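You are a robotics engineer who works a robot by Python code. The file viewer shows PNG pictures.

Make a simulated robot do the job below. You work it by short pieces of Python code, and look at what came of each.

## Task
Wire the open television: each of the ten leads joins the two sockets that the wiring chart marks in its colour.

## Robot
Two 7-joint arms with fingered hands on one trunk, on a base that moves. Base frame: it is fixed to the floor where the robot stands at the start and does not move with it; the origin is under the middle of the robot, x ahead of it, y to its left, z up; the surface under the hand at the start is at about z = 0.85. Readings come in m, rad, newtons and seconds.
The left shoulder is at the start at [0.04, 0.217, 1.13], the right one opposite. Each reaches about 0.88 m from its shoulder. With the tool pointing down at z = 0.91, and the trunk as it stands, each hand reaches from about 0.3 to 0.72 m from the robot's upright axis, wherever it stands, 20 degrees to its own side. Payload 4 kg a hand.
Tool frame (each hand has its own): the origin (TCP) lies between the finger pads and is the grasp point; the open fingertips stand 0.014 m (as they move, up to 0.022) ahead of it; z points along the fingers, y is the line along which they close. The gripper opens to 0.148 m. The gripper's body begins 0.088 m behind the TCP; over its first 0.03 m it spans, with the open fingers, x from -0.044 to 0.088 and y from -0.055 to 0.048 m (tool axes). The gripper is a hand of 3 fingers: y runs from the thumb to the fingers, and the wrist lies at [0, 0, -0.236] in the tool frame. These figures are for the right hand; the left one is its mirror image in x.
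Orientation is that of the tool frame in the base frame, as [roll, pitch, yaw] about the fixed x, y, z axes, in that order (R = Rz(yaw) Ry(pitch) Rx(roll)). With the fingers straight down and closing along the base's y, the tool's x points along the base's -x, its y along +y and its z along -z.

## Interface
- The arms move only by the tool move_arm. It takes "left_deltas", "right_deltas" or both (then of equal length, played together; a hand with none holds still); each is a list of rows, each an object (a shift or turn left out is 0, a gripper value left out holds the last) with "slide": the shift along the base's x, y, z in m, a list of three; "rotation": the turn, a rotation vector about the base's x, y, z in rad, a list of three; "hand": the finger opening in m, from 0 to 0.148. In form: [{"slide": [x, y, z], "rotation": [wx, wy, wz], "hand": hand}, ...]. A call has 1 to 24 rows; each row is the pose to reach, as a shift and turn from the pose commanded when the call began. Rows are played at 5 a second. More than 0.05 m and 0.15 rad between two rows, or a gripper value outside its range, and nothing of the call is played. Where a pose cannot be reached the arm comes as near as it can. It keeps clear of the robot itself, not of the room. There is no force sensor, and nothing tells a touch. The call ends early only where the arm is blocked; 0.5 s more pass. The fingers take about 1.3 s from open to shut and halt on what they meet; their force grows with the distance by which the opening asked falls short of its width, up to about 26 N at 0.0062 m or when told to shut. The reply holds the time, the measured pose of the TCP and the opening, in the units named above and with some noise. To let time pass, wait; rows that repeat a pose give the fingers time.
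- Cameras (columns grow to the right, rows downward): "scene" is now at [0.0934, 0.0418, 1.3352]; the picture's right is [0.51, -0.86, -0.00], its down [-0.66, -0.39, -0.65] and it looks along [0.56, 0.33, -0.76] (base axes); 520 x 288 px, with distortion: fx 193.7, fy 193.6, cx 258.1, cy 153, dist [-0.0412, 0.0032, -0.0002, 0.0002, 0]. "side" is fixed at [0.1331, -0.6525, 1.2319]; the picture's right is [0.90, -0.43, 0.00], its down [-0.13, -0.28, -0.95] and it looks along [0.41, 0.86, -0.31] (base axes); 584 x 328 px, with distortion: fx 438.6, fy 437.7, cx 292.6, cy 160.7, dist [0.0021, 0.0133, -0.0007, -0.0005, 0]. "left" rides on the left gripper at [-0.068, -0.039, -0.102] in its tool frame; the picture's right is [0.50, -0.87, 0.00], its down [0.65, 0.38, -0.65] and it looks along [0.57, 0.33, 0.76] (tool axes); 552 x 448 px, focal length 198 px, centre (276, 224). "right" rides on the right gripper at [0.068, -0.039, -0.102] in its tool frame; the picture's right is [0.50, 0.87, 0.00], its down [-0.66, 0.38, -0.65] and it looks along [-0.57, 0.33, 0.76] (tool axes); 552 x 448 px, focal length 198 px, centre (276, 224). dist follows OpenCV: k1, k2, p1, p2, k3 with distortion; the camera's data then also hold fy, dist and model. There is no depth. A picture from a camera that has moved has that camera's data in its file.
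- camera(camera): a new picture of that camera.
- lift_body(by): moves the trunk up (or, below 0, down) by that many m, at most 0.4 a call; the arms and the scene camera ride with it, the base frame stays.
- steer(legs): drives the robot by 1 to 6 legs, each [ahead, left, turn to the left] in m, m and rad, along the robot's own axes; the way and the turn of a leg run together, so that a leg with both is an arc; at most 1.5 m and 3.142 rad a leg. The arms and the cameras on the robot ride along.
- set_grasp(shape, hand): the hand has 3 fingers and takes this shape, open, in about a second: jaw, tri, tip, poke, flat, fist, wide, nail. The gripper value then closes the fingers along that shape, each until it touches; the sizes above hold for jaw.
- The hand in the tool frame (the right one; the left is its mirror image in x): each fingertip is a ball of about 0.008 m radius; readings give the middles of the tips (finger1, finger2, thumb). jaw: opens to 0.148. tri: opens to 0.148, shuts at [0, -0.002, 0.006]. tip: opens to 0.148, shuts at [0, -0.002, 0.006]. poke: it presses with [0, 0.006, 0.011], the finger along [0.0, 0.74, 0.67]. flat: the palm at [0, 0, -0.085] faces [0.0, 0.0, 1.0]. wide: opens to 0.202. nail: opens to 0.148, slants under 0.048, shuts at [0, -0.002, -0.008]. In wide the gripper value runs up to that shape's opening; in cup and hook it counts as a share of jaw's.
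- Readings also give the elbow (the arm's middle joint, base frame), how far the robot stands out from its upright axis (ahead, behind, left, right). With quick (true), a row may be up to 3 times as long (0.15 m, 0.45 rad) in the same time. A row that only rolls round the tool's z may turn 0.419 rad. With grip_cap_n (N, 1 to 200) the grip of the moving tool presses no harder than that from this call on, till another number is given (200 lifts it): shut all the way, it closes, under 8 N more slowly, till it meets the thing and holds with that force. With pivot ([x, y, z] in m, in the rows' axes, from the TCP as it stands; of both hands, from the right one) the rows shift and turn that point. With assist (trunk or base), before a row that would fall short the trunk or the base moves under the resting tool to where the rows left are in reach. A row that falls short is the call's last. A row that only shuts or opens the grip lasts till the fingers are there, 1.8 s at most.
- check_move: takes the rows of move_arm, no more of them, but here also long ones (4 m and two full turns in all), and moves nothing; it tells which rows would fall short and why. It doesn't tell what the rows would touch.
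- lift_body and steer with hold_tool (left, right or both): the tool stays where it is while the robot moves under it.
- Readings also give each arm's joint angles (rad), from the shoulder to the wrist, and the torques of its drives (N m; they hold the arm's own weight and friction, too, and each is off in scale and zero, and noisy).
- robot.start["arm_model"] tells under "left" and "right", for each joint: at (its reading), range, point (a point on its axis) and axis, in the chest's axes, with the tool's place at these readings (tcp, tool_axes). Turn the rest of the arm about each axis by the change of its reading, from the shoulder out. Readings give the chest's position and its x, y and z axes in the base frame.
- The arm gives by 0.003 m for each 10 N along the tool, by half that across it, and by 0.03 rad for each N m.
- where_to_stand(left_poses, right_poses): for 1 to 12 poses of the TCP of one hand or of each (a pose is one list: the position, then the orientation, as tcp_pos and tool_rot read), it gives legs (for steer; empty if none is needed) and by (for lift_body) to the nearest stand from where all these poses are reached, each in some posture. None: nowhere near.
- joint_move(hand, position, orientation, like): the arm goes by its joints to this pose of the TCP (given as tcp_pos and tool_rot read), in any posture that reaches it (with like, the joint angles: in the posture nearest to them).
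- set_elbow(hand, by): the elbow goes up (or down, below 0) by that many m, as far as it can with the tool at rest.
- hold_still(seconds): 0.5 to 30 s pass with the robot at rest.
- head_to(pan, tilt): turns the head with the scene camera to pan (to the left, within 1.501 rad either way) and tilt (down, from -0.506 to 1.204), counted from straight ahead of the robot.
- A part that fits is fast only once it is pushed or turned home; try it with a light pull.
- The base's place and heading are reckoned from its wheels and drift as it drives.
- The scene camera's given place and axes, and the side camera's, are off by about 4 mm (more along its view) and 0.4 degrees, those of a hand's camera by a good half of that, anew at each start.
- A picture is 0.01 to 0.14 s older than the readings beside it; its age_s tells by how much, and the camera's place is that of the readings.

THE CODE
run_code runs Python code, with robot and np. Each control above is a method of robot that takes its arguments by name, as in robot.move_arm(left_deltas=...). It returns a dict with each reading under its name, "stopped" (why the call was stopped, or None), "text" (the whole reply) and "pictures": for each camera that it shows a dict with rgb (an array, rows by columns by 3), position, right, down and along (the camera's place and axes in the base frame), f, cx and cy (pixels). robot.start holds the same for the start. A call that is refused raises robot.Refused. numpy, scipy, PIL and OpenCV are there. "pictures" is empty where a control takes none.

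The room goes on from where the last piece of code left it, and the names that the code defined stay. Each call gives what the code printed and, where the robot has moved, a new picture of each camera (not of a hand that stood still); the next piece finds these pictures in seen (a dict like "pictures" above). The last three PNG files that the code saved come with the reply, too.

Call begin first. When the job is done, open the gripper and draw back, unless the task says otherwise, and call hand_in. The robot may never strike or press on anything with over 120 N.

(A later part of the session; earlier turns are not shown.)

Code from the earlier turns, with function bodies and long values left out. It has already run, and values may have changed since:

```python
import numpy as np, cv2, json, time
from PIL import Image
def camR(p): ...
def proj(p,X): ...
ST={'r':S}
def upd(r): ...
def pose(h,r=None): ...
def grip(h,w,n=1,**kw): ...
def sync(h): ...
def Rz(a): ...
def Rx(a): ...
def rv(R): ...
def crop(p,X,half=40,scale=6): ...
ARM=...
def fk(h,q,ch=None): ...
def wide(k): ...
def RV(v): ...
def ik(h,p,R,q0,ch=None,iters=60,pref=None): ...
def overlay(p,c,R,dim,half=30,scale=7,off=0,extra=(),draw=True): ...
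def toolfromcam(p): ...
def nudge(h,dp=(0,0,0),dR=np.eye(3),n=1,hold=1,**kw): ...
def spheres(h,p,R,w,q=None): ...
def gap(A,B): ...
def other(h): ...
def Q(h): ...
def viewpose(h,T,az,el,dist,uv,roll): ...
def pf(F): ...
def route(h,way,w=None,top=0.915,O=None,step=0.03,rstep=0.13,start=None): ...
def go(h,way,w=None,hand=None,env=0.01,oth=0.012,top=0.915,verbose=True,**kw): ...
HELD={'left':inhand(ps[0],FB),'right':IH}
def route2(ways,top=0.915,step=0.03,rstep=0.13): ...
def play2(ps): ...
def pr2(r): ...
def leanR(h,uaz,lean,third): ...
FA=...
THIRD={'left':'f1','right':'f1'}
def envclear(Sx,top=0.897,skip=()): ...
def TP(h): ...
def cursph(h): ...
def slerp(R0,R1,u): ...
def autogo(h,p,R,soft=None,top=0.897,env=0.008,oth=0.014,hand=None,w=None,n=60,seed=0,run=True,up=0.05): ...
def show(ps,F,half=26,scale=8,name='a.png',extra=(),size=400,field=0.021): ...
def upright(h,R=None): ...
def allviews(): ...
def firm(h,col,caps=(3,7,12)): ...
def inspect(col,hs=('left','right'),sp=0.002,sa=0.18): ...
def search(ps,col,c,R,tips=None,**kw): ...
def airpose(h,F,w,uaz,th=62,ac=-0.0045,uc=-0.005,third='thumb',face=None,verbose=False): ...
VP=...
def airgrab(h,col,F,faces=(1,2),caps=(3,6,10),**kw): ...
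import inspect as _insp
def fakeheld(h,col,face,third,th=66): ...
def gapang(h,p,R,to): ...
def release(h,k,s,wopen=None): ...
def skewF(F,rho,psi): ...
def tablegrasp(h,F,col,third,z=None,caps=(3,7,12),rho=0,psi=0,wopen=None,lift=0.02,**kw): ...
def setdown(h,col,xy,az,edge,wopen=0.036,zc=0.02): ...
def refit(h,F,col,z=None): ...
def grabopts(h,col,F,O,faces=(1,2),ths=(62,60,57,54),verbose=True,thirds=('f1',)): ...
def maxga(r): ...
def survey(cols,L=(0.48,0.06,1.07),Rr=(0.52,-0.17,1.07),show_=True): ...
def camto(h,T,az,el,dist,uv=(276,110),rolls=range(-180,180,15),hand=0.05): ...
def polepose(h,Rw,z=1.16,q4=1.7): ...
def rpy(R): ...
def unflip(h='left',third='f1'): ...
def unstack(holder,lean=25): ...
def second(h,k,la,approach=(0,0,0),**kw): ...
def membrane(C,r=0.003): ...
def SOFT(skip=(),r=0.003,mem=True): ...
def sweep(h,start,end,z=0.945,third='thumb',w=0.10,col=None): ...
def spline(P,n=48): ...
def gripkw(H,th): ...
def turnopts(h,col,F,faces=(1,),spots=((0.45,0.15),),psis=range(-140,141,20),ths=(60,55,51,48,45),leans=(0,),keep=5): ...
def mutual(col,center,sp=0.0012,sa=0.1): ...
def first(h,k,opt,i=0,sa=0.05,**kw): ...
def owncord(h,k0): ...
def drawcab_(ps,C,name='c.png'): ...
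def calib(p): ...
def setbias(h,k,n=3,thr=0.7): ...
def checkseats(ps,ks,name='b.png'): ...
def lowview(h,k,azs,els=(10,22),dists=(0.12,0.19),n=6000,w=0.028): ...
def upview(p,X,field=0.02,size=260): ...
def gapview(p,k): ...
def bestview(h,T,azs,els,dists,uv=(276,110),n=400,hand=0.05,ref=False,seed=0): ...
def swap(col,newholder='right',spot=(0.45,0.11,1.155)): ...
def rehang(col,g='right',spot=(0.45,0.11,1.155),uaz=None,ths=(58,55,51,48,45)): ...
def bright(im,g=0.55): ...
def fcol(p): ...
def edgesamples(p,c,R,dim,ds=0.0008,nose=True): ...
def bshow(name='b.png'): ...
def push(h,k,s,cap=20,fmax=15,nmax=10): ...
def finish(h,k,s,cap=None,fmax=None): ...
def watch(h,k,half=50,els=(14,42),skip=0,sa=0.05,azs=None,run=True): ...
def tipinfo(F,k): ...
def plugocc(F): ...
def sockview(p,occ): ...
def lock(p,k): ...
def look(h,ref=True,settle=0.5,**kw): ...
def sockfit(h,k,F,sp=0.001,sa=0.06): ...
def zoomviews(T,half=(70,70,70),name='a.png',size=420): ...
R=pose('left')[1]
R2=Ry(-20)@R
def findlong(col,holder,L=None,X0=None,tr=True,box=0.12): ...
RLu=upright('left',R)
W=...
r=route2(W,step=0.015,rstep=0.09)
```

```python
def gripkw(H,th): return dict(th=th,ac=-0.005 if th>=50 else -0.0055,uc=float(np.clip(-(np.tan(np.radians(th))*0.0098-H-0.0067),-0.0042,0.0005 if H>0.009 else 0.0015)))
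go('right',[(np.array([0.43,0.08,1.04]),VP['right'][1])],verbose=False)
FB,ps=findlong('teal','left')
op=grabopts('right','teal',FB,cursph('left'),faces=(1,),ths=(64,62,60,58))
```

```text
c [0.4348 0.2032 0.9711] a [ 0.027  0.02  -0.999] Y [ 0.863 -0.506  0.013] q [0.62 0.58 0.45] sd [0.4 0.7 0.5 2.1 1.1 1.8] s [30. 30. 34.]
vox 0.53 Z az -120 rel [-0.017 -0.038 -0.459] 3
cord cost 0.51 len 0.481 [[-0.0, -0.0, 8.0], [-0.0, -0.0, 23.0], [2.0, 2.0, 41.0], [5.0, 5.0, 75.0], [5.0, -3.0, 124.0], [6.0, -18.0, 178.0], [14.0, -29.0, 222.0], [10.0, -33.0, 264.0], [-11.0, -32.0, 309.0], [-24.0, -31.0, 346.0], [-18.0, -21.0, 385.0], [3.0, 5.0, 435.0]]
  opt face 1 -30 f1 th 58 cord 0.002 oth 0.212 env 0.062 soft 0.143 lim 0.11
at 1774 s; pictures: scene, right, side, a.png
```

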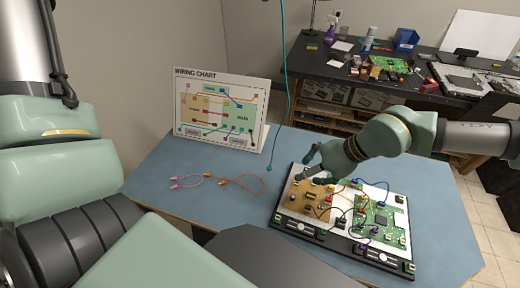

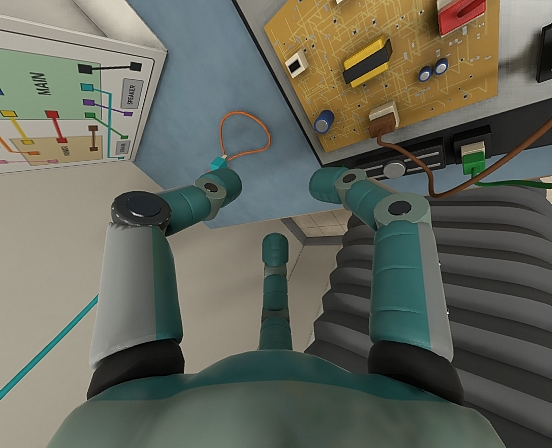

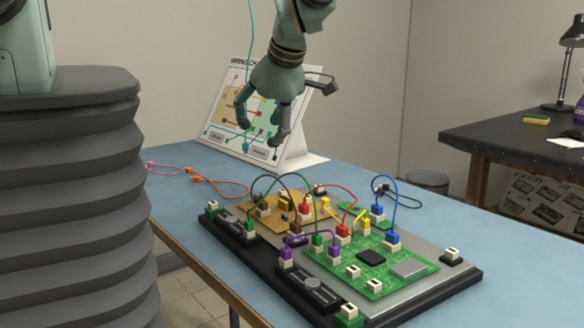

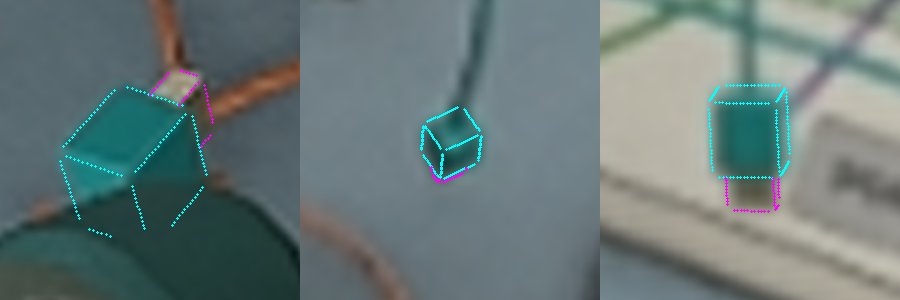

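```python
def turnopts2(h,col,F,spots,psis=range(-160,161,20),ths=(66,64,62,60,58),faces=(1,),keep=6,follow=False):
    o=other(h); p0,R0=pose(o); q=Q(o); out=[]
    for spot in spots:
      spot=np.array(spot,float)
      for psi in psis:
        Rr=Rz(psi); p=spot+Rr@(p0-F['c']); R=Rr@R0; qq=q.copy(); qq[6]=np.clip(qq[6]+np.radians(psi),-2.9,2.9); qo,e=ik(o,p,R,qq,iters=40)
        if e>1e-3 or abs(qo[6])>2.85: continue
        lim=np.minimum(qo-ARM[o]['lo'],ARM[o]['hi']-qo).min()
        if lim<0.15: continue
        O=spheres(o,p,R,TP(o),qo); F2=dict(c=spot,R=Rr@F['R'] if follow else F['R'],cab=spot+(F['cab']-F['c'])@Rr.T)
        for th in ths:
            op=[b for b in grabopts(h,col,F2,O,faces,ths=(th,),verbose=False) if b[8]>0.006]
            if op: b=max(op,key=lambda x:x[0]); out.append((b[0]-0.001*abs(psi),psi,p,R,b,th,spot,lim)); break
    out.sort(key=lambda x:-x[0])
    for x in out[:keep]: print(round(x[0],2),'psi',x[1],np.round(x[2],3),'spot',x[6],'face',x[4][7],round(x[4][1]),'th',x[5],'cord %.3f'%x[4][8],'lim %.2f'%x[7])
    return out
TO=turnopts2('right','teal',FB,[(0.39,0.16,0.99),(0.42,0.12,1.02)])
```

```text
4.92 psi -100 [0.454 0.097 1.479] spot [0.42 0.12 1.02] face 1 -30 th 58 cord 0.007 lim 0.41
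4.9 psi -120 [0.414 0.126 1.449] spot [0.39 0.16 0.99] face 1 -30 th 58 cord 0.009 lim 0.17
4.85 psi -100 [0.424 0.137 1.449] spot [0.39 0.16 0.99] face 1 -30 th 58 cord 0.007 lim 0.52
at 1774 s; pictures: none, as the robot has not moved
```

```python
def gripkw(H,th):
    if H>0.009: return dict(th=th,ac=-0.005 if th>=50 else -0.0055,uc=float(np.clip(-(np.tan(np.radians(th))*0.0098-H-0.0067),-0.0035,0.0005)))
    return dict(th=th,ac=-0.0053,uc=float(np.clip(-(np.tan(np.radians(th))*0.0111-H-0.0067),-0.0045,0.0005)))
print([gripkw(0.007,t) for t in (60,58,55,51)])
x=TO[0]; go('right',[(np.array([0.45,-0.05,1.11]),VP['right'][1])],verbose=False)
p0=pose('left')[0]
go('left',[(np.r_[p0[:2],x[2][2]],pose('left')[1]),(x[2],x[3])],step=0.008,rstep=0.06); upd(robot.hold_still(seconds=12))
FB,ps=findlong('teal','left',X0=x[6])
op=grabopts('right','teal',FB,cursph('left'),faces=(1,),ths=(62,60,58,56))
```

```text
[{'th': 60, 'ac': -0.0053, 'uc': -0.0045}, {'th': 58, 'ac': -0.0053, 'uc': -0.004063713272355663}, {'th': 55, 'ac': -0.0053, 'uc': -0.0021524428748374716}, {'th': 51, 'ac': -0.0053, 'uc': -7.358437539071658e-06}]
route left ok True env 0.402 oth 0.242 lim 0.44 [ 2.43  0.36 -1.76  1.   -1.54  2.41 -2.56] 37
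c [0.4166 0.1228 1.02  ] a [ 0.046  0.03  -0.998] Y [0.445 0.894 0.048] q [0.56 0.69] sd [0.6 0.8 0.7 3.3 1.8 2. ] s [14. 14. 14.]
vox 0.43 Z az -27 rel [-0.036  0.024 -0.461] 2
cord cost 0.51 len 0.471 [[-0.0, -0.0, 8.0], [-2.0, -3.0, 39.0], [-5.0, -7.0, 85.0], [-11.0, -8.0, 140.0], [-20.0, -6.0, 190.0], [-19.0, -2.0, 237.0], [5.0, 1.0, 291.0], [23.0, 2.0, 341.0], [18.0, 0.0, 378.0], [9.0, 1.0, 403.0], [7.0, 1.0, 423.0], [13.0, -9.0, 447.0]]
  opt face 1 -116 f1 th 56 cord 0.008 oth 0.225 env 0.093 soft 0.061 lim 0.29
at 1801 s; pictures: scene, right, left, side, a.png
```

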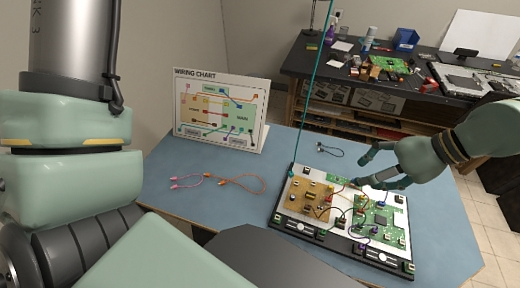

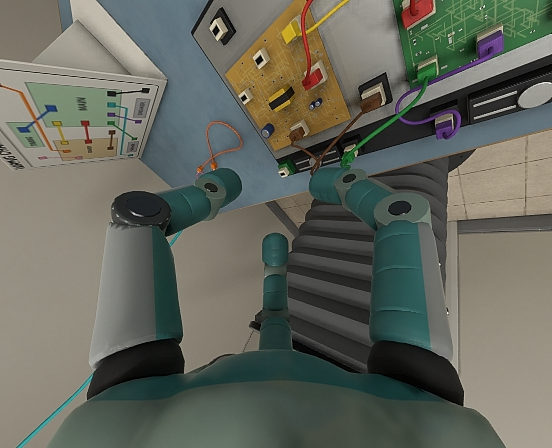

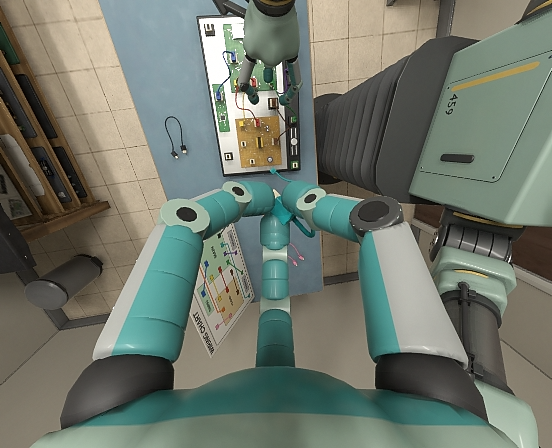

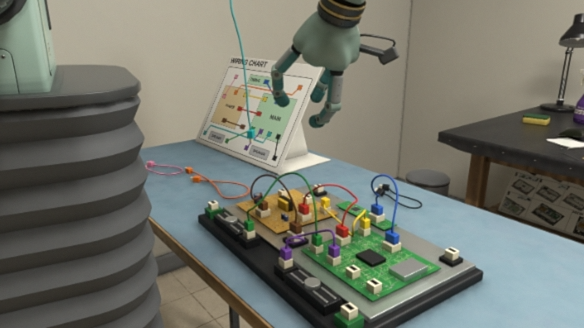

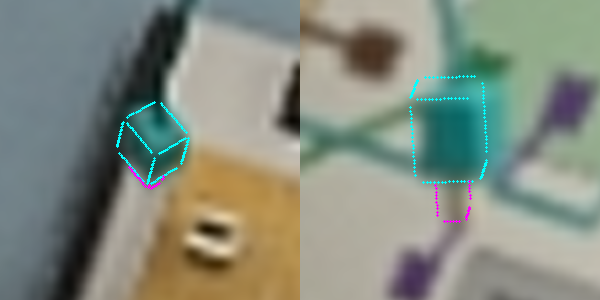

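```python
def seehang(h,F,azs,els=(25,50),dists=(0.15,0.2),uv=(276,110),n=300,seed=0):
    rng=np.random.default_rng(seed); q0=Q(h); sh=fk(h,q0)[2][1]; O=cursph(other(h)); soft=np.vstack([SOFT(),np.c_[F['cab'],np.full(48,0.012)],[np.r_[F['c'],0.02]]]); C=[]
    for i in range(n*10):
        a=(rng.uniform(*azs),rng.uniform(*els),rng.uniform(*dists)); p,R=viewpose(h,F['c'],*a,uv,rng.uniform(-180,180))
        if 0.3<np.linalg.norm(p-0.236*R[:,2]-sh)<0.625 and R[2,2]<-0.45: C.append((a[2]+0.03*np.linalg.norm(rv(R@pose(h)[1].T)),p,R,a))
    for sc,p,R,a in sorted(C,key=lambda c:c[0])[:n]:
        Sx=spheres(h,p,R,0.05)
        if envclear(Sx).min()<0.015 or gap(Sx,O)<0.03 or gap(Sx,soft)<0.012: continue
        q,e=ik(h,p,R,q0,iters=40)
        if e>1e-3 or np.minimum(q-ARM[h]['lo'],ARM[h]['hi']-q).min()<0.12 or q[1]>1.4: continue
        try: autogo(h,p,R,soft=soft,hand=0.05,n=15); print(np.round(a,2)); return look(h)
        except RuntimeError as e:
            if 'no route' not in str(e): raise
    raise RuntimeError('no view')
vA=seehang('right',FB,(-70,-30))
FB,ps=findlong('teal','left',X0=FB['c'])
op=grabopts('right','teal',FB,cursph('left'),faces=(1,),ths=(62,60,58,56))
```

```text
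autogo right try 0 env 0.100 oth 0.024 [ 1.52  0.55 -1.88  2.09 -1.55  0.39  0.04] 6
[-69.19  32.79   0.15]
c [0.4186 0.1243 1.018 ] a [ 0.008  0.025 -1.   ] Y [0.676 0.737 0.024] q [0.8  0.45 0.62] sd [0.4 0.5 0.5 0.7 0.5 0.8] s [141. 141. 142.]
vox 0.60 Z az -43 rel [-0.034  0.025 -0.463] 3
cord cost 0.50 len 0.470 [[-0.0, -0.0, 8.0], [-1.0, -5.0, 41.0], [-5.0, -8.0, 82.0], [-8.0, -4.0, 124.0], [-4.0, -1.0, 177.0], [4.0, 1.0, 239.0], [13.0, 3.0, 299.0], [18.0, 2.0, 342.0], [17.0, -0.0, 368.0], [9.0, -0.0, 400.0], [3.0, -1.0, 435.0], [9.0, -11.0, 454.0]]
  opt face 1 -133 f1 th 56 cord 0.006 oth 0.201 env 0.094 soft 0.071 lim 0.23
at 1807 s; pictures: scene, right, side, a.png
```

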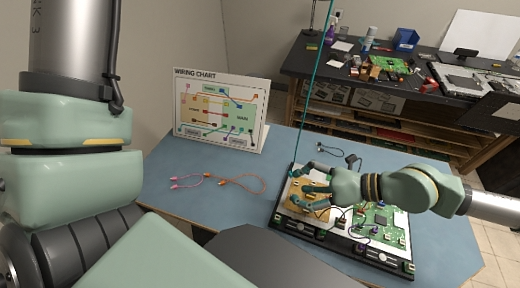

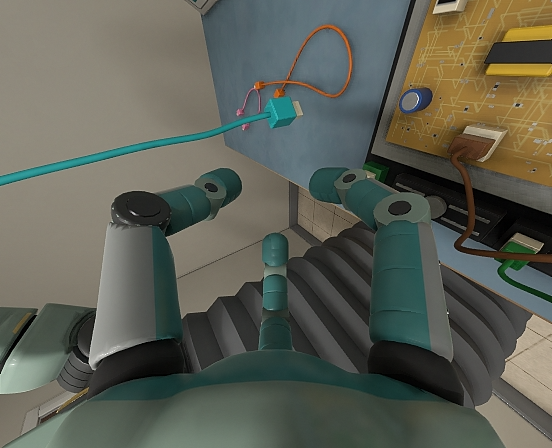

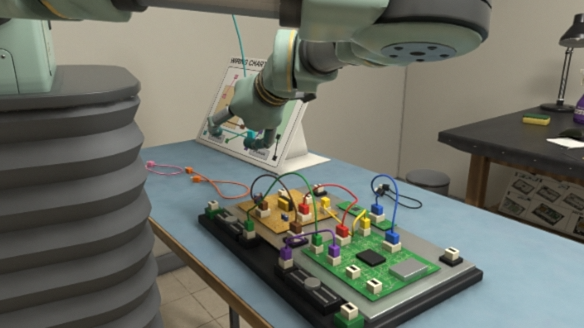

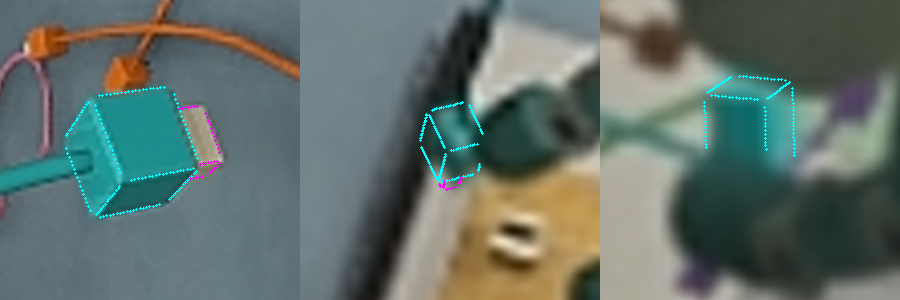

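```python
TO=turnopts2('right','teal',FB,[(0.43,0.17,1.0),(0.42,0.12,1.02)],psis=list(range(20,81,20))+list(range(180,261,20)),follow=True,keep=10)
```

```text
4.86 psi 180 [0.386 0.145 1.483] spot [0.42 0.12 1.02] face 1 -133 th 60 cord 0.009 lim 0.18
4.83 psi 180 [0.396 0.195 1.463] spot [0.43 0.17 1.  ] face 1 -133 th 60 cord 0.009 lim 0.21
at 1807 s; pictures: none, as the robot has not moved
```

```python
p,Rr_=pose('right'); go('right',[(p-Rr_[:,2]*0.08+[0,0,0.02],Rr_)],verbose=False)
Rn=R2@Rz(-123); pL=pose('left')[0]
go('left',[(np.array([0.43,0.15,1.475]),R2@Rz(-10)),(np.array([0.40,0.16,1.47]),Rn)],step=0.008,rstep=0.08); upd(robot.hold_still(seconds=12))
FB,ps=findlong('teal','left')
op=grabopts('right','teal',FB,cursph('left'),faces=(1,),ths=(64,62,60,58,56))
```

```text
route left ok True env 0.472 oth 0.293 lim 0.42 [ 2.53  0.56 -1.54  1.59 -1.96  2.45  1.57] 50
c [0.4483 0.1566 1.024 ] a [-0.025  0.049 -0.998] Y [-0.243  0.969  0.053] q [0.86 0.67 0.6 ] sd [0.4 0.7 0.5 1.  0.6 0.8] s [93. 93. 93.]
vox 0.65 Z az 14 rel [ 0.05  -0.003 -0.445] 3
cord cost 0.47 len 0.477 [[0.0, -0.0, 8.0], [2.0, 3.0, 43.0], [4.0, 7.0, 95.0], [7.0, 12.0, 150.0], [10.0, 23.0, 192.0], [13.0, 34.0, 231.0], [12.0, 28.0, 283.0], [7.0, 16.0, 331.0], [2.0, 10.0, 366.0], [3.0, 12.0, 402.0], [1.0, 16.0, 434.0], [-18.0, 11.0, 448.0]]
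  opt face 1 -76 f1 th 64 cord 0.007 oth 0.197 env 0.108 soft 0.121 lim 0.47
at 1835 s; pictures: scene, right, left, side, a.png
```

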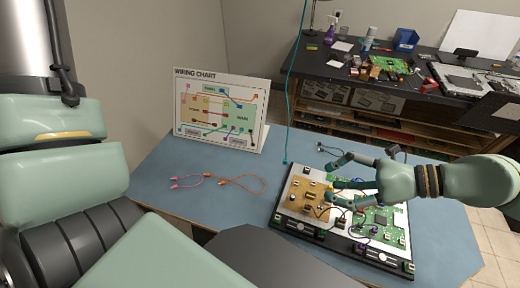

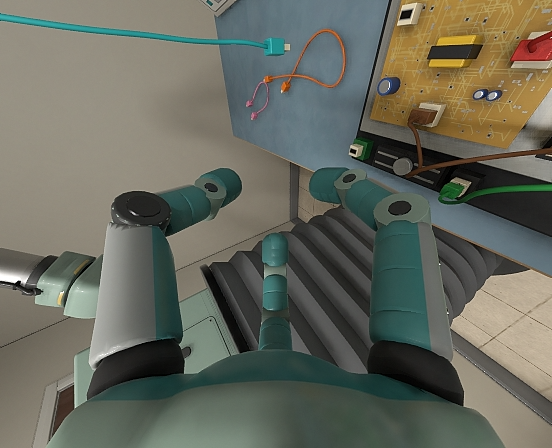

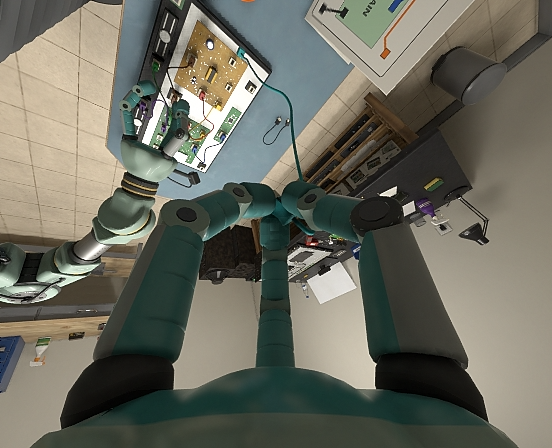

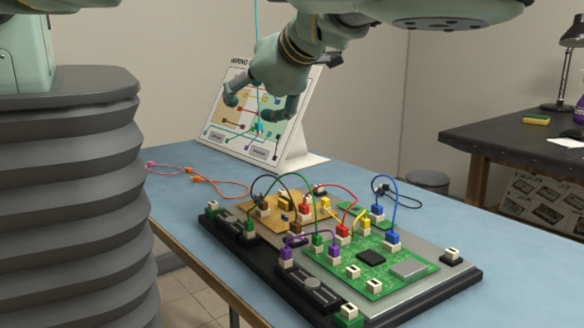

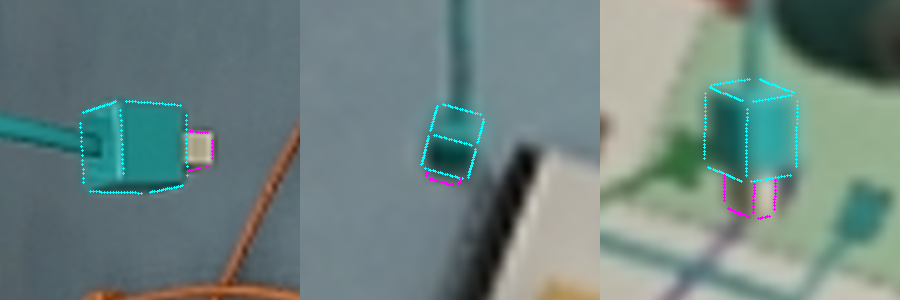

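```python
FG=airgrab('right','teal',FB,faces=(1,),caps=(3,6,10),ths=(62,))
def creep(h,n=4,dt=1.5):
    for i in range(n):
        upd(robot.hold_still(seconds=dt)); t=TP(h); print('   w',ST['r'][h+'_width'],'r',np.round(np.hypot(*t[:,:2].T)*1000,1))
creep('right')
```

```text
opt face 1 -76 f1 th 62 cord 0.009 oth 0.204 env 0.107 soft 0.120 lim 0.49
chosen face 1 -76 f1 {'th': 62, 'ac': -0.0053, 'uc': -0.0045}
autogo right try 0 env 0.114 oth 0.050 [ 1.73  0.23 -1.91  1.61 -1.32  0.95  0.13] 5
   pre 3 [0.71 0.8  0.89] [-0.3  4.1  0.2]
   views 3 3 q [0.8  0.74 0.76 0.71 0.8  0.75] lat 0.1 rot 4 1view depth 4.2 moved [ 0.   0.4 -0.1] err [-0.8  8.5 -1.7] [ 1.4  1.2 -0.1]
   views 3 3 q [0.76 0.7  0.72 0.71 0.81 0.76] lat 0.5 rot 4 1view depth 5.1 moved [ 0.  -0.1 -0.1] err [0.4 0.  0.5] [ 0.1  0.2 -0.3]
   cap 3 w 0.0097 r [10.9 14.1 10.2] z [4.4 4.7 5.1]
   cap 6 w 0.0081 r [ 9.1 12.2  8.7] z [4.2 4.9 4.4]
   cap 10 w 0.0066 r [ 8.  12.4  7.8] z [4.1 4.4 4.8]
c [0.4451 0.1635 1.0239] a [-0.062  0.384 -0.921] Y [ 0.083 -0.918 -0.388] q [0.65 0.53] sd [0.6 0.6 0.5 1.7 2.6 3.4] s [4. 4.]
   w 0.0067 tips [[-3.8, 11.5, -4.9], [-5.6, 0.7, 9.0], [-3.6, -1.4, -8.9]] r [ 8.  12.4  7.8] theta 83
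   w 0.0067 r [ 8.  12.4  7.8]
   w 0.0067 r [ 8.  12.4  7.8]
   w 0.0067 r [ 8.  12.4  7.8]
   w 0.0067 r [ 8.  12.4  7.8]
at 1857 s; pictures: scene, right, side, a.png
```

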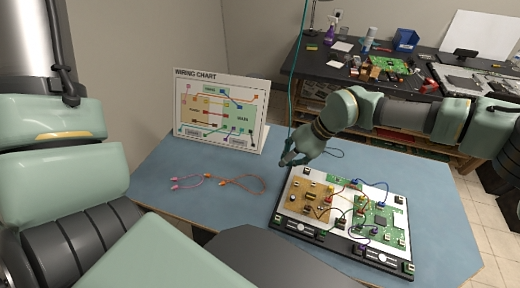

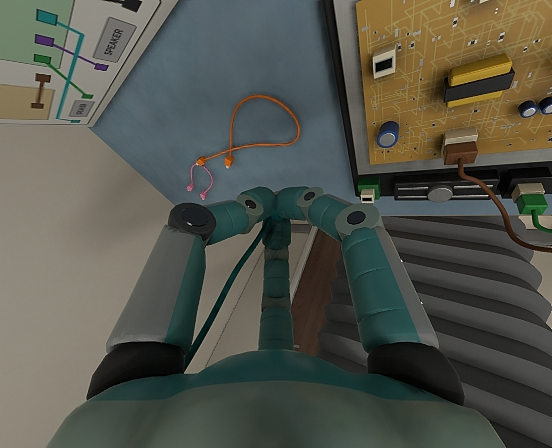

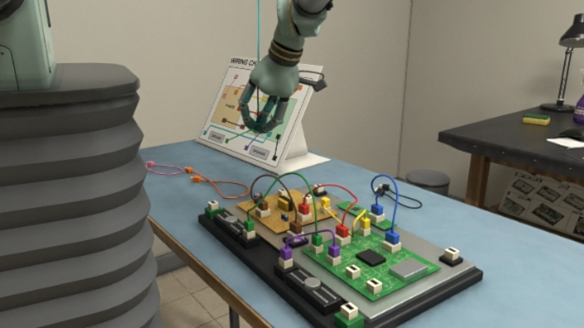

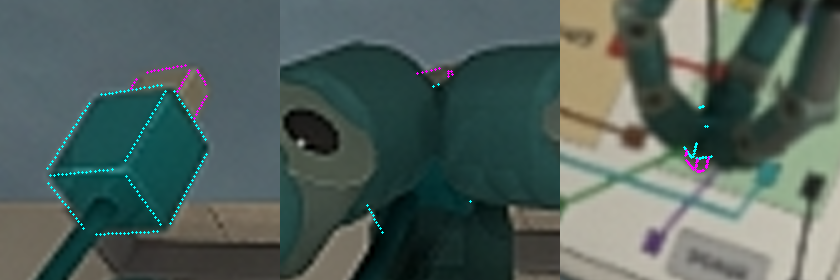

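```python
pRt=pose('right')[0]; best=None
for az in (60,75,90,105,120):
  for el in (10,20,30):
    for roll in range(-180,180,15):
        p,Rv=viewpose('left',pRt,az,el,0.17,(276,110),roll)
        if Rv[2,2]>-0.4 or p[2]<0.99: continue
        way=[(np.array([0.42,0.28,1.36]),slerp(Rn,Rv,0.3)),(p+[0,0.06,0.1],Rv),(p,Rv)]
        r=route('left',way,step=0.02,rstep=0.1)
        if r['ok'] and r['oth']>0.02 and r['env']>0.03:
            sc=min(r['lim'],0.3)-0.1*abs(r['q'][6]-Q('left')[6])-0.005*el-0.002*abs(az-90)
            if best is None or sc>best[0]: best=(sc,way,r,(az,el,roll))
print(best[3],np.round(best[2]['q'],2),best[1][-1][0])
go('left',best[1],step=0.015,rstep=0.09)
vL=look('left',ref=False); print(ST['r']['right_width']); Image.fromarray(crop(vL,pRt,40,10)).save('a.png')
```

```text
(120, 20, 150) [ 1.22  1.32 -1.42  2.11 -1.22  0.62  1.71] [0.4559 0.2004 1.0956]
route left ok True env 0.169 oth 0.023 lim 0.41 [ 1.23  1.32 -1.43  2.11 -1.22  0.61  1.71] 31
0.0067
at 1869 s; pictures: scene, left, side, a.png
```

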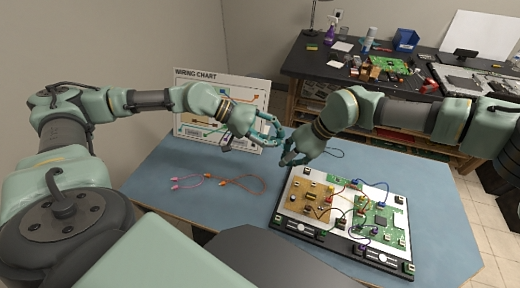

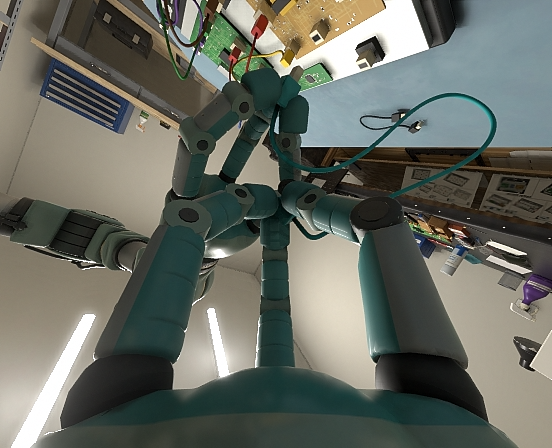

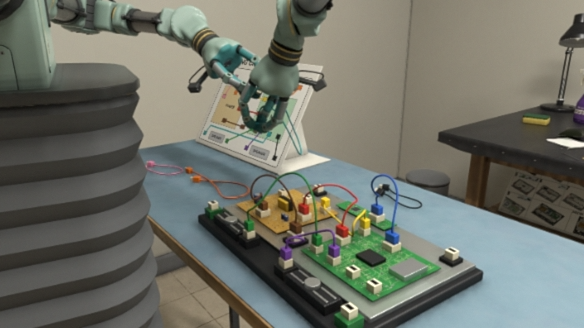

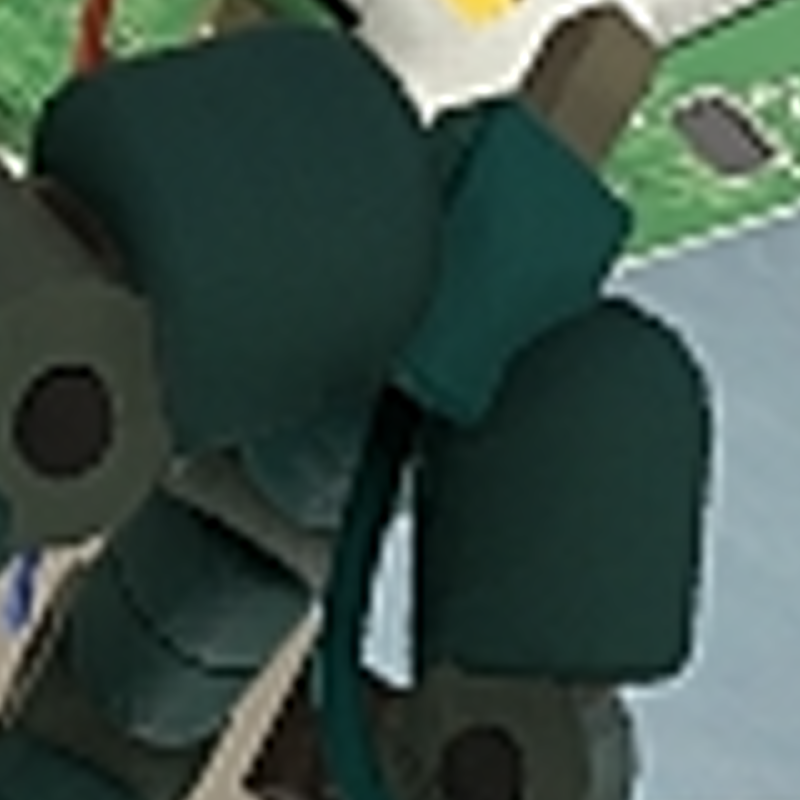

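```python
inspect('teal',hs=('right',),sp=0.003,sa=0.3)
```

```text
right q [0.69 0.42] [110, 33] [66. 67. 66.] tips [[-1.7, 12.6, -2.5], [-5.4, 0.2, 9.5], [-3.9, 0.7, -8.5]] theta 74 moved [ 0.3 -0.3  0. ] [-9.5 -0.9 10.9]
at 1870 s; pictures: scene, side, a.png
```

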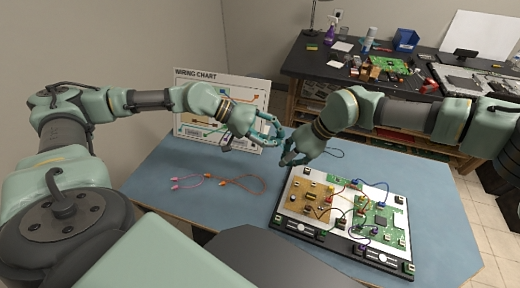

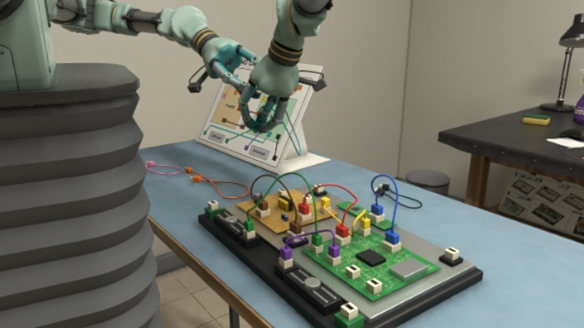

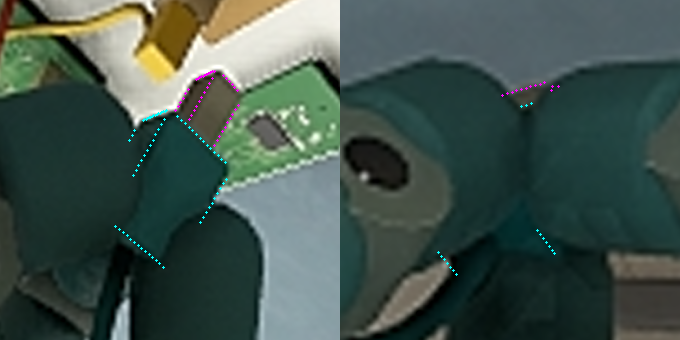

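```python
p,Rv=pose('left')
go('left',[(p+[0,0.06,0.1],Rv),(np.array([0.42,0.28,1.36]),slerp(Rn,Rv,0.3)),(np.array([0.40,0.16,1.468]),Rn)],step=0.015,rstep=0.09)
print(ST['r']['right_width']); grip('right',0.05); HELD['right']=None
p,Rr_=pose('right'); go('right',[(p+[0.01,-0.06,0.01],Rr_)],step=0.012,verbose=False); upd(robot.hold_still(seconds=8))
vA=seehang('right',FB,(-160,-120),els=(8,30),dists=(0.14,0.18))
FA=search([vA],'teal',FB['c'],FB['R'],sp=0.003,sa=0.1,rollfree=True,tries=3); pf(FA); print(vA['nref']); show([vA],FA)
```

```text
route left ok True env 0.183 oth 0.022 lim 0.39 [ 2.5   0.56 -1.5   1.61 -2.    2.47  1.58] 31
0.0067
Traceback (most recent call last):
  File "code271", line 5, in <module>
    vA=seehang('right',FB,(-160,-120),els=(8,30),dists=(0.14,0.18))
  File "code265", line 14, in seehang
    raise RuntimeError('no view')
RuntimeError: no view
at 1888 s; pictures: scene, right, left, side
```

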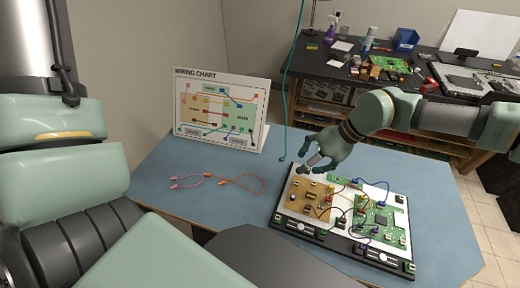

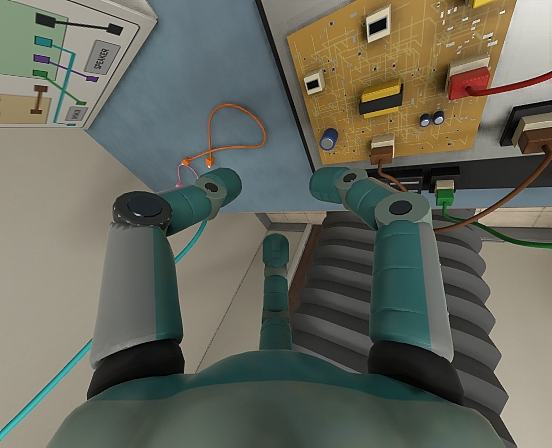

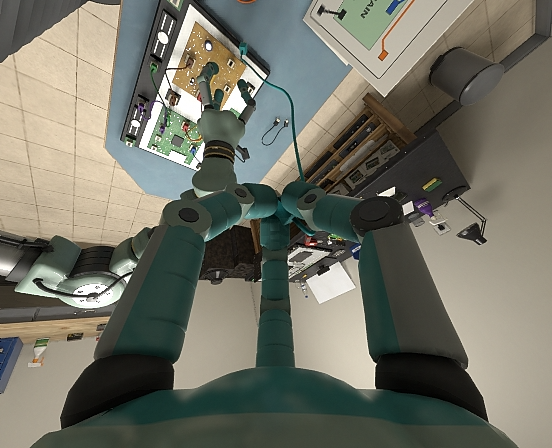

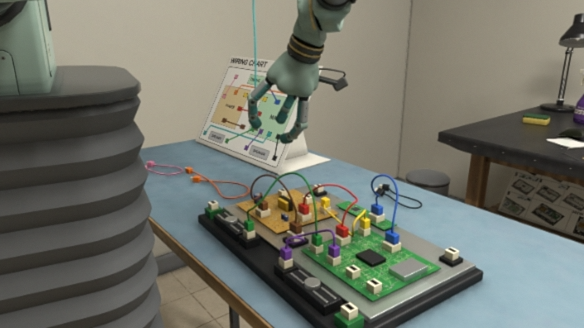

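```python
FB,ps=findlong('teal','left')
vA=seehang('right',FB,(-110,-50),els=(10,32),dists=(0.14,0.19))
FB,ps=findlong('teal','left',X0=FB['c']); vA=ps[1]
FA=search([vA],'teal',FB['c'],FB['R'],sp=0.002,sa=0.05,tries=2); pf(FA); print(vA['nref'])
op=grabopts('right','teal',FB,cursph('left'),faces=(1,),ths=(64,62,60,58,56))
```

```text
Traceback (most recent call last):
  File "code257", line 8, in findlong
    F=search(use,col,X[0][0],Ry(90),sp=0.002,sa=0.25,rollfree=True,tries=3,ef=dict(freecam=0.0005)); pf(F); print('vox %.2f'%X[0][1],'Z az %.0f'%np.degrees(np.arctan2(F['R'][1,2],F['R'][0,2])),'rel',np.round(F['c']-pa,3),len(use)); show(use,F,size=300)
  File "code78", line 32, in search
    try: return _search0(ps,col,c,R,**kw)
                ~~~~~~~~^^^^^^^^^^^^^^^^^
  File "code26", line 60, in search
    rs=[cem(ps,col,c,R,seed=s,**kw) for s in range(tries)]; c,R,s=max(rs,key=lambda x:x[2])
        ~~~^^^^^^^^^^^^^^^^^^^^^^^^
  File "code26", line 53, in cem
    o=np.argsort(-sc)[:max(8,80-10*i)]; best=(cs[o[0]],Rs[o[0]],sc[o[0]]); k=rng.choice(o,n); m=rng.uniform(0.3,1.3,(n,1))
                                                                ~~^^^^^^
TypeError: 'int' object is not subscriptable
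at 1889 s; pictures: scene, side
```

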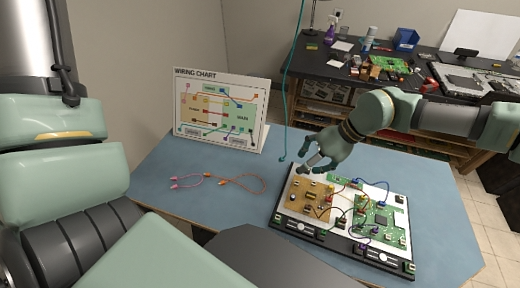

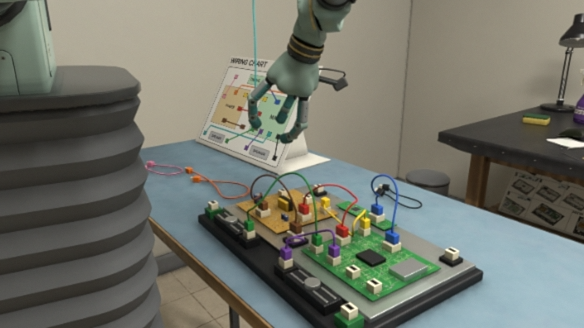

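```python
def tri2(pus):
    A=np.zeros((3,3)); b=np.zeros(3)
    for p,uv in pus:
        x=np.array([[(uv[0]-p['cx'])/p['f'],(uv[1]-p['cy'])/p['f']]]); 
        X=p['position']+camR(p)@np.r_[x[0],1.]
        for _ in range(5):
            e=np.array(uv)-proj(p,X)[0]; X=X+camR(p)@np.r_[e/p['f'],0]
        d=X-p['position']; d/=np.linalg.norm(d); M=np.eye(3)-np.outer(d,d); A+=M; b+=M@p['position']
    return np.linalg.solve(A,b)
ps=allviews(); X=tri2([(ps[2],(282,159)),(ps[0],(242,48))]); print(X)
Ft=dict(c=X,cab=FB['cab']-FB['c']+X,R=FB['R'])
vA=seehang('right',Ft,(-110,-50),els=(10,32),dists=(0.14,0.19))
FB,ps=findlong('teal','left',X0=X); vA=ps[1]
FA=search([vA],'teal',FB['c'],FB['R'],sp=0.002,sa=0.05,tries=2); pf(FA); print(vA['nref'])
op=grabopts('right','teal',FB,cursph('left'),faces=(1,),ths=(64,62,60,58,56))
```

```text
[0.4458 0.1675 1.0289]
autogo right try 0 env 0.109 oth 0.020 [ 1.49  0.42 -1.87  2.01 -1.97  0.25  0.83] 6
[-76.56  24.2    0.14]
c [0.4477 0.1726 1.0249] a [ 0.115  0.418 -0.901] Y [ 0.763 -0.618 -0.189] q [0.82] sd [0.5 0.9 0.6 0.8 0.5 0.6] s [ 94. 112. 106.]
vox 0.54 Z az -134 rel [ 0.05   0.011 -0.443] 1
cord cost 0.48 len 0.475 [[-1.0, -3.0, 7.0], [-2.0, -9.0, 37.0], [-1.0, -9.0, 77.0], [5.0, -5.0, 119.0], [12.0, 8.0, 165.0], [17.0, 21.0, 213.0], [14.0, 21.0, 257.0], [8.0, 11.0, 302.0], [4.0, 1.0, 351.0], [5.0, -2.0, 395.0], [3.0, -0.0, 428.0], [-18.0, -3.0, 444.0]]
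c [0.4475 0.1734 1.0245] a [ 0.119  0.408 -0.905] Y [ 0.766 -0.618 -0.178] q [0.83] sd [0.2 0.7 0.4 0.8 0.5 0.6] s [126. 126.]
1
  opt face 1 -39 f1 th 64 cord 0.011 oth 0.246 env 0.106 soft 0.127 lim 0.56
at 1893 s; pictures: scene, right, side, a.png
```

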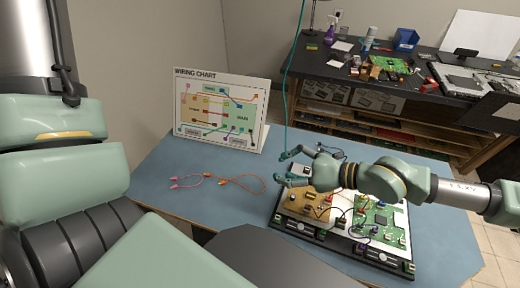

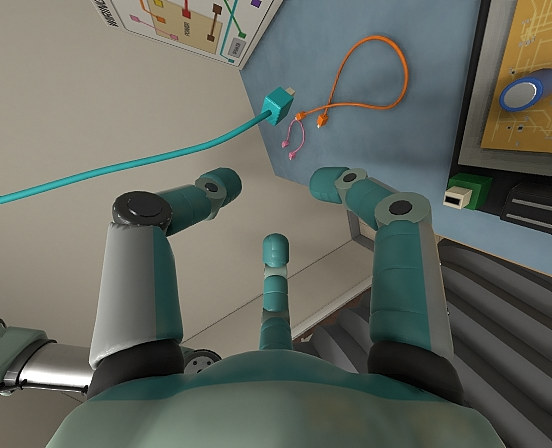

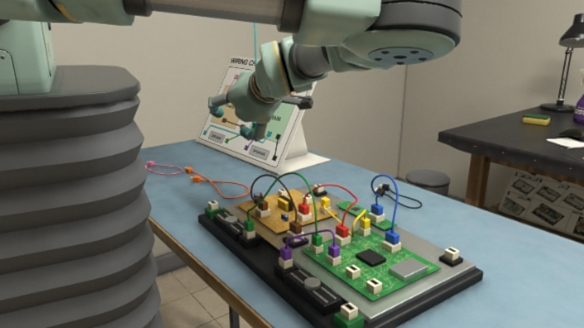

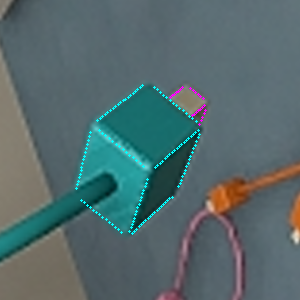

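```python
vB=seehang('right',FB,(-30,20),els=(35,65),dists=(0.14,0.2))
F2=search([vA,vB],'teal',FB['c'],FB['R'],sp=0.002,sa=0.05,tries=2,ef=dict(freecam=0.0003)); pf(F2); print(vB['nref'])
F1=search([vB],'teal',F2['c'],F2['R'],sp=0.002,sa=0.05,tries=2); pf(F1); show([vA,vB],F2)
```

```text
autogo right try 0 env 0.110 oth 0.014 [ 1.48  0.14 -1.7   1.2  -1.19  1.5  -1.73] 10
[-29.17  44.     0.14]
c [0.4479 0.1703 1.0253] a [ 0.09   0.438 -0.894] Y [ 0.772 -0.598 -0.215] q [0.8  0.65] sd [0.3 0.3 0.3 0.4 0.4 0.5] s [190. 190.]
3
c [0.4466 0.1702 1.0239] a [ 0.071  0.429 -0.9  ] Y [ 0.783 -0.583 -0.216] q [0.62] sd [0.4 0.2 0.5 0.6 1.  0.9] s [104. 104.]
at 1897 s; pictures: scene, right, side, a.png
```

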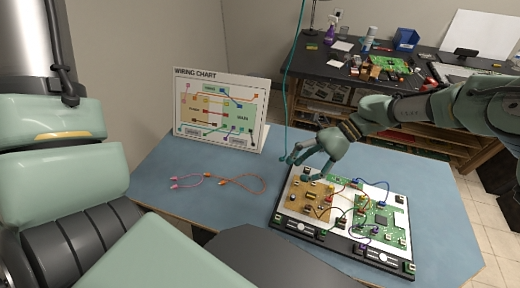

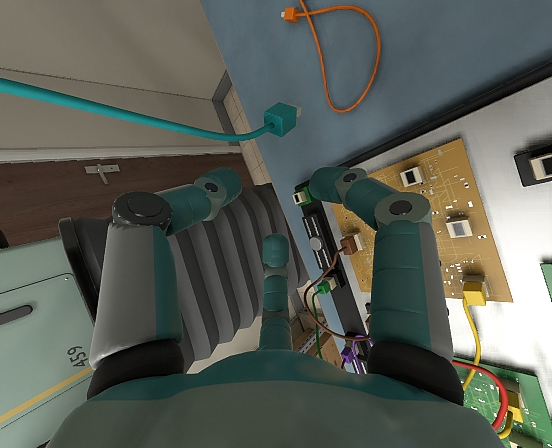

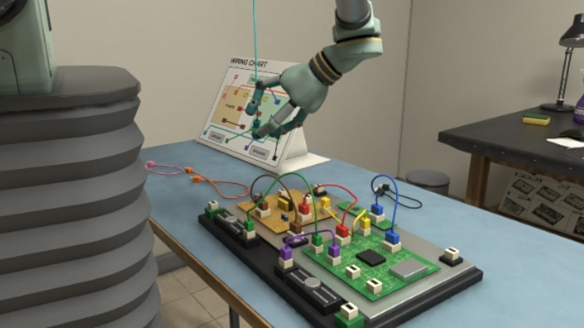

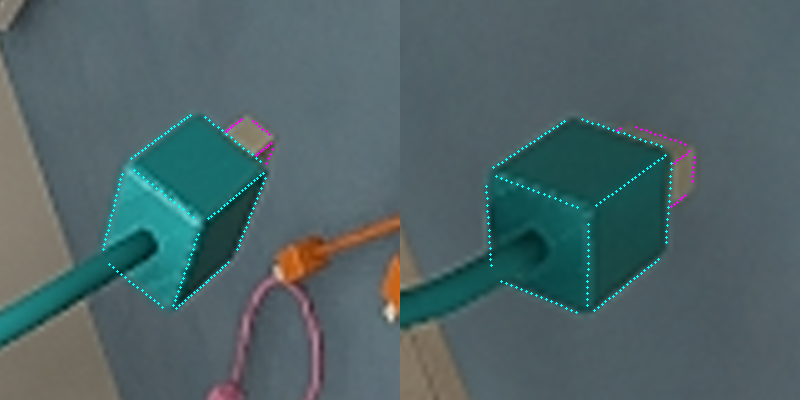

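```python
def gripkw(H,th):
    if H>0.009: return dict(th=th,ac=-0.005 if th>=50 else -0.0055,uc=float(np.clip(-(np.tan(np.radians(th))*0.0098-H-0.0067),-0.0035,0.0005)))
    return dict(th=th,ac=-0.0044,uc=float(np.clip(-(np.tan(np.radians(th))*0.0105-H-0.0067),-0.004,0.0005)))
def grabloop2(F,prev=(),close=True):
    h,col,az,third,face,kw,caps=ST['grab']; w=wide(col); grip(h,0.044,grip_cap_n=3); prev=list(prev)
    for i in range(5):
        v=look(h); pt,Rt=toolfromcam(v); c0=F['c']
        F1=search([v],col,c0,F['R'],sp=0.0025 if i==0 else 0.0012,sa=0.1,tries=2)
        d=F1['c']-v['position']; d/=np.linalg.norm(d); mv_=F1['c']-c0; lat=mv_-d*(mv_@d); rot=np.degrees(np.linalg.norm(rv(F1['R']@F['R'].T)))
        dep=mv_@d; F=dict(F1,c=c0+lat+d*np.clip((dep-0.0025)*0.35,-0.001,0.001),R=slerp(F['R'],F1['R'],0.5))
        ST['F']=F; pg,Rg=airpose(h,F,w,az,third=third,face=face,**kw); e=pg-pt; er=np.degrees(rv(Rg@Rt.T))
        print('   ref',v['nref'],'q',np.round(F1['q'],2),'lat %.1f rot %.0f'%(np.linalg.norm(lat)*1000,rot),'1view depth %.1f'%(dep*1000),'moved',np.round((F['c']-c0)*1000,1),'err',np.round(e*1000,1),np.round(er,1))
        if F1['q'][0]<0.5: show([v],F1); raise RuntimeError('poor fit')
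        if np.linalg.norm(er)>(25 if i==0 else 14): show([v],F); raise RuntimeError('plug has turned')
        if i>0 and np.linalg.norm(F['c']-c0)>0.005: show([v],F); raise RuntimeError('plug is pushed')
        if np.linalg.norm(e)<0.0012 and np.linalg.norm(er)<4: break
        sync(h); nudge(h,e,RV(np.radians(er)),n=max(2,int(np.linalg.norm(e)/0.003)),hold=2)
    else: show([v],F); raise RuntimeError('not settled')
    ims=[overlay(v,F['c'],F['R'],F['dim'],28,5)]
    firm(h,col,caps); t=TP(h); print('   f2-thumb %.1f'%(np.linalg.norm((t[1]-t[2]))*1000)); HELD[h]=fakeheld(h,col,face,third,73)[0]; v=look(h,ref=False); ims.append(crop(v,F['c'],28,5))
    Image.fromarray(np.hstack(ims)).save('a.png'); return F
def airgrab2(h,col,F,faces=(1,),caps=(3,6,10),**kw):
    opts=grabopts(h,col,F,cursph(other(h)),faces,**kw); soft=SOFT(); cab=np.c_[F['cab'][:-6],np.full(42,0.002)]
    if not opts: raise RuntimeError('no grab option')
    _,az,third,pre,pg,Rg,kw,face,gc=max(opts,key=lambda o:o[0]); THIRD[h]=third; print('chosen face',face,round(az),third,kw)
    sf=np.vstack([cab+[0,0,0,0.004],[np.r_[F['c'],0.015]]]+([soft] if soft is not None else []))
    autogo(h,pre,Rg,soft=sf,hand=0.05); go(h,[(pg+(pre-pg)*0.6+[0,0,0.015],Rg),(pg+(pre-pg)*0.15,Rg)],top=0.897,oth=0.008,verbose=False,step=0.012)
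    ST['grab']=(h,col,az,third,face,kw,caps); return grabloop2(F)
F2['cab']=FB['cab']-FB['c']+F2['c']
FG=airgrab2('right','teal',F2,ths=(62,)); creep('right',3)
```

```text
opt face 1 -38 f1 th 62 cord 0.013 oth 0.225 env 0.104 soft 0.123 lim 0.02
Traceback (most recent call last):
  File "code275", line 30, in <module>
    FG=airgrab2('right','teal',F2,ths=(62,)); creep('right',3)
  File "code275", line 24, in airgrab2
    if not opts: raise RuntimeError('no grab option')
                 ^^^^^^^^^^^^^^^^^^^^^^^^^^^^^^^^^^^^
RuntimeError: no grab option
at 1897 s; pictures: none, as the robot has not moved
```

```python
pA,RA=toolfromcam(vA)
soft=np.vstack([SOFT(),np.c_[F2['cab'],np.full(48,0.012)],[np.r_[F2['c'],0.02]]])
autogo('right',pA+[0,-0.02,0],RA,soft=soft,hand=0.05); print(np.round(Q('right'),2))
FG=airgrab2('right','teal',F2,ths=(62,)); creep('right',3)
```

```text
autogo right try 0 env 0.107 oth 0.020 [ 1.63  0.43 -2.05  2.03 -2.22  0.05  1.24] 10
[ 1.63  0.43 -2.05  2.03 -2.13  0.04  1.15]
  opt face 1 -38 f1 th 62 cord 0.013 oth 0.226 env 0.104 soft 0.123 lim 0.04
Traceback (most recent call last):
  File "code276", line 4, in <module>
    FG=airgrab2('right','teal',F2,ths=(62,)); creep('right',3)
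  File "code275", line 24, in airgrab2
    if not opts: raise RuntimeError('no grab option')
                 ^^^^^^^^^^^^^^^^^^^^^^^^^^^^^^^^^^^^
RuntimeError: no grab option
at 1900 s; pictures: scene, right, side
```

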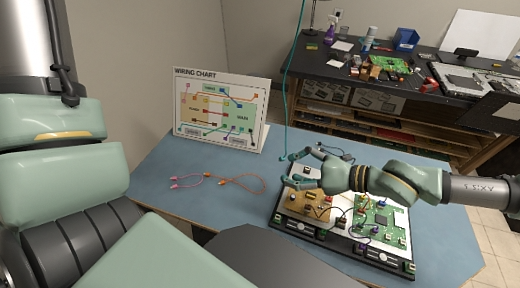

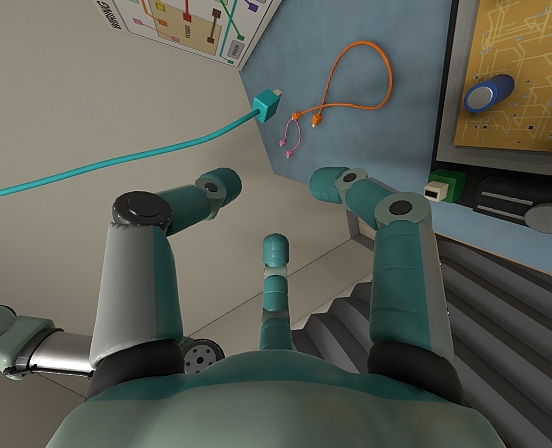

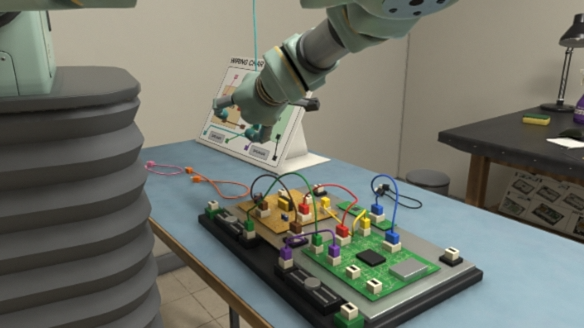

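```python
src=_insp.getsource(grabopts)
old=src[src.index("            for q7 in (0,2,-2):"):src.index("            if e>1e-3:")]
new='''            sols=[]
            for q7 in (0,2,-2):
                for qq in (Q(h),np.array([1.8,0.4,-1.8,1.7,-1.4,1.1,0])):
                    qq=qq.copy(); qq[6]=q7; q,e=ik(h,pg,Rg,qq,iters=30)
                    if e<1e-3: sols.append((np.minimum(q-a['lo'],a['hi']-q).min(),q,e))
                if sols and max(s_[0] for s_ in sols)>0.2: break
            if sols: _,q,e=max(sols,key=lambda s_:s_[0])
'''
SRC_grabopts=src.replace(old,new); exec(SRC_grabopts)
FG=airgrab2('right','teal',F2,ths=(62,)); creep('right',3); print(np.round(Q('right'),2))
```

```text
opt face 1 -38 f1 th 62 cord 0.013 oth 0.260 env 0.104 soft 0.123 lim 0.57
chosen face 1 -38 f1 {'th': 62, 'ac': -0.0044, 'uc': -0.004}
autogo right try 0 env 0.111 oth 0.020 [ 1.89 -0.04 -2.52  1.26 -2.56 -0.96  1.96] 6
   ref 2 q [0.67] lat 0.2 rot 1 1view depth 3.2 moved [-0.1 -0.1 -0.3] err [-5.8  3.3 -1.7] [ 0.1 -1.2 -0.6]
   ref 2 q [0.58] lat 0.3 rot 1 1view depth 1.7 moved [ 0.1 -0.3  0.2] err [-0.3  0.2  0.7] [-0.3  0.3  0.9]
   cap 3 w 0.0105 r [ 9.  12.1 11.6] z [5.1 5.1 4.9]
   cap 6 w 0.0082 r [ 7.2  9.9 11.1] z [4.4 4.5 5.3]
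   cap 10 w 0.0079 r [ 4.4  9.9 10.1] z [2.  4.5 4.8]
   f2-thumb 17.2
   w 0.0088 r [ 4.4  8.4 11. ]
   w 0.0073 r [ 4.9  8.4 11. ]
   w 0.0074 r [ 4.9  8.4 11. ]
[ 1.93 -0.11 -2.53  1.44 -2.48 -0.72  1.78]
at 1916 s; pictures: scene, right, side, a.png
```

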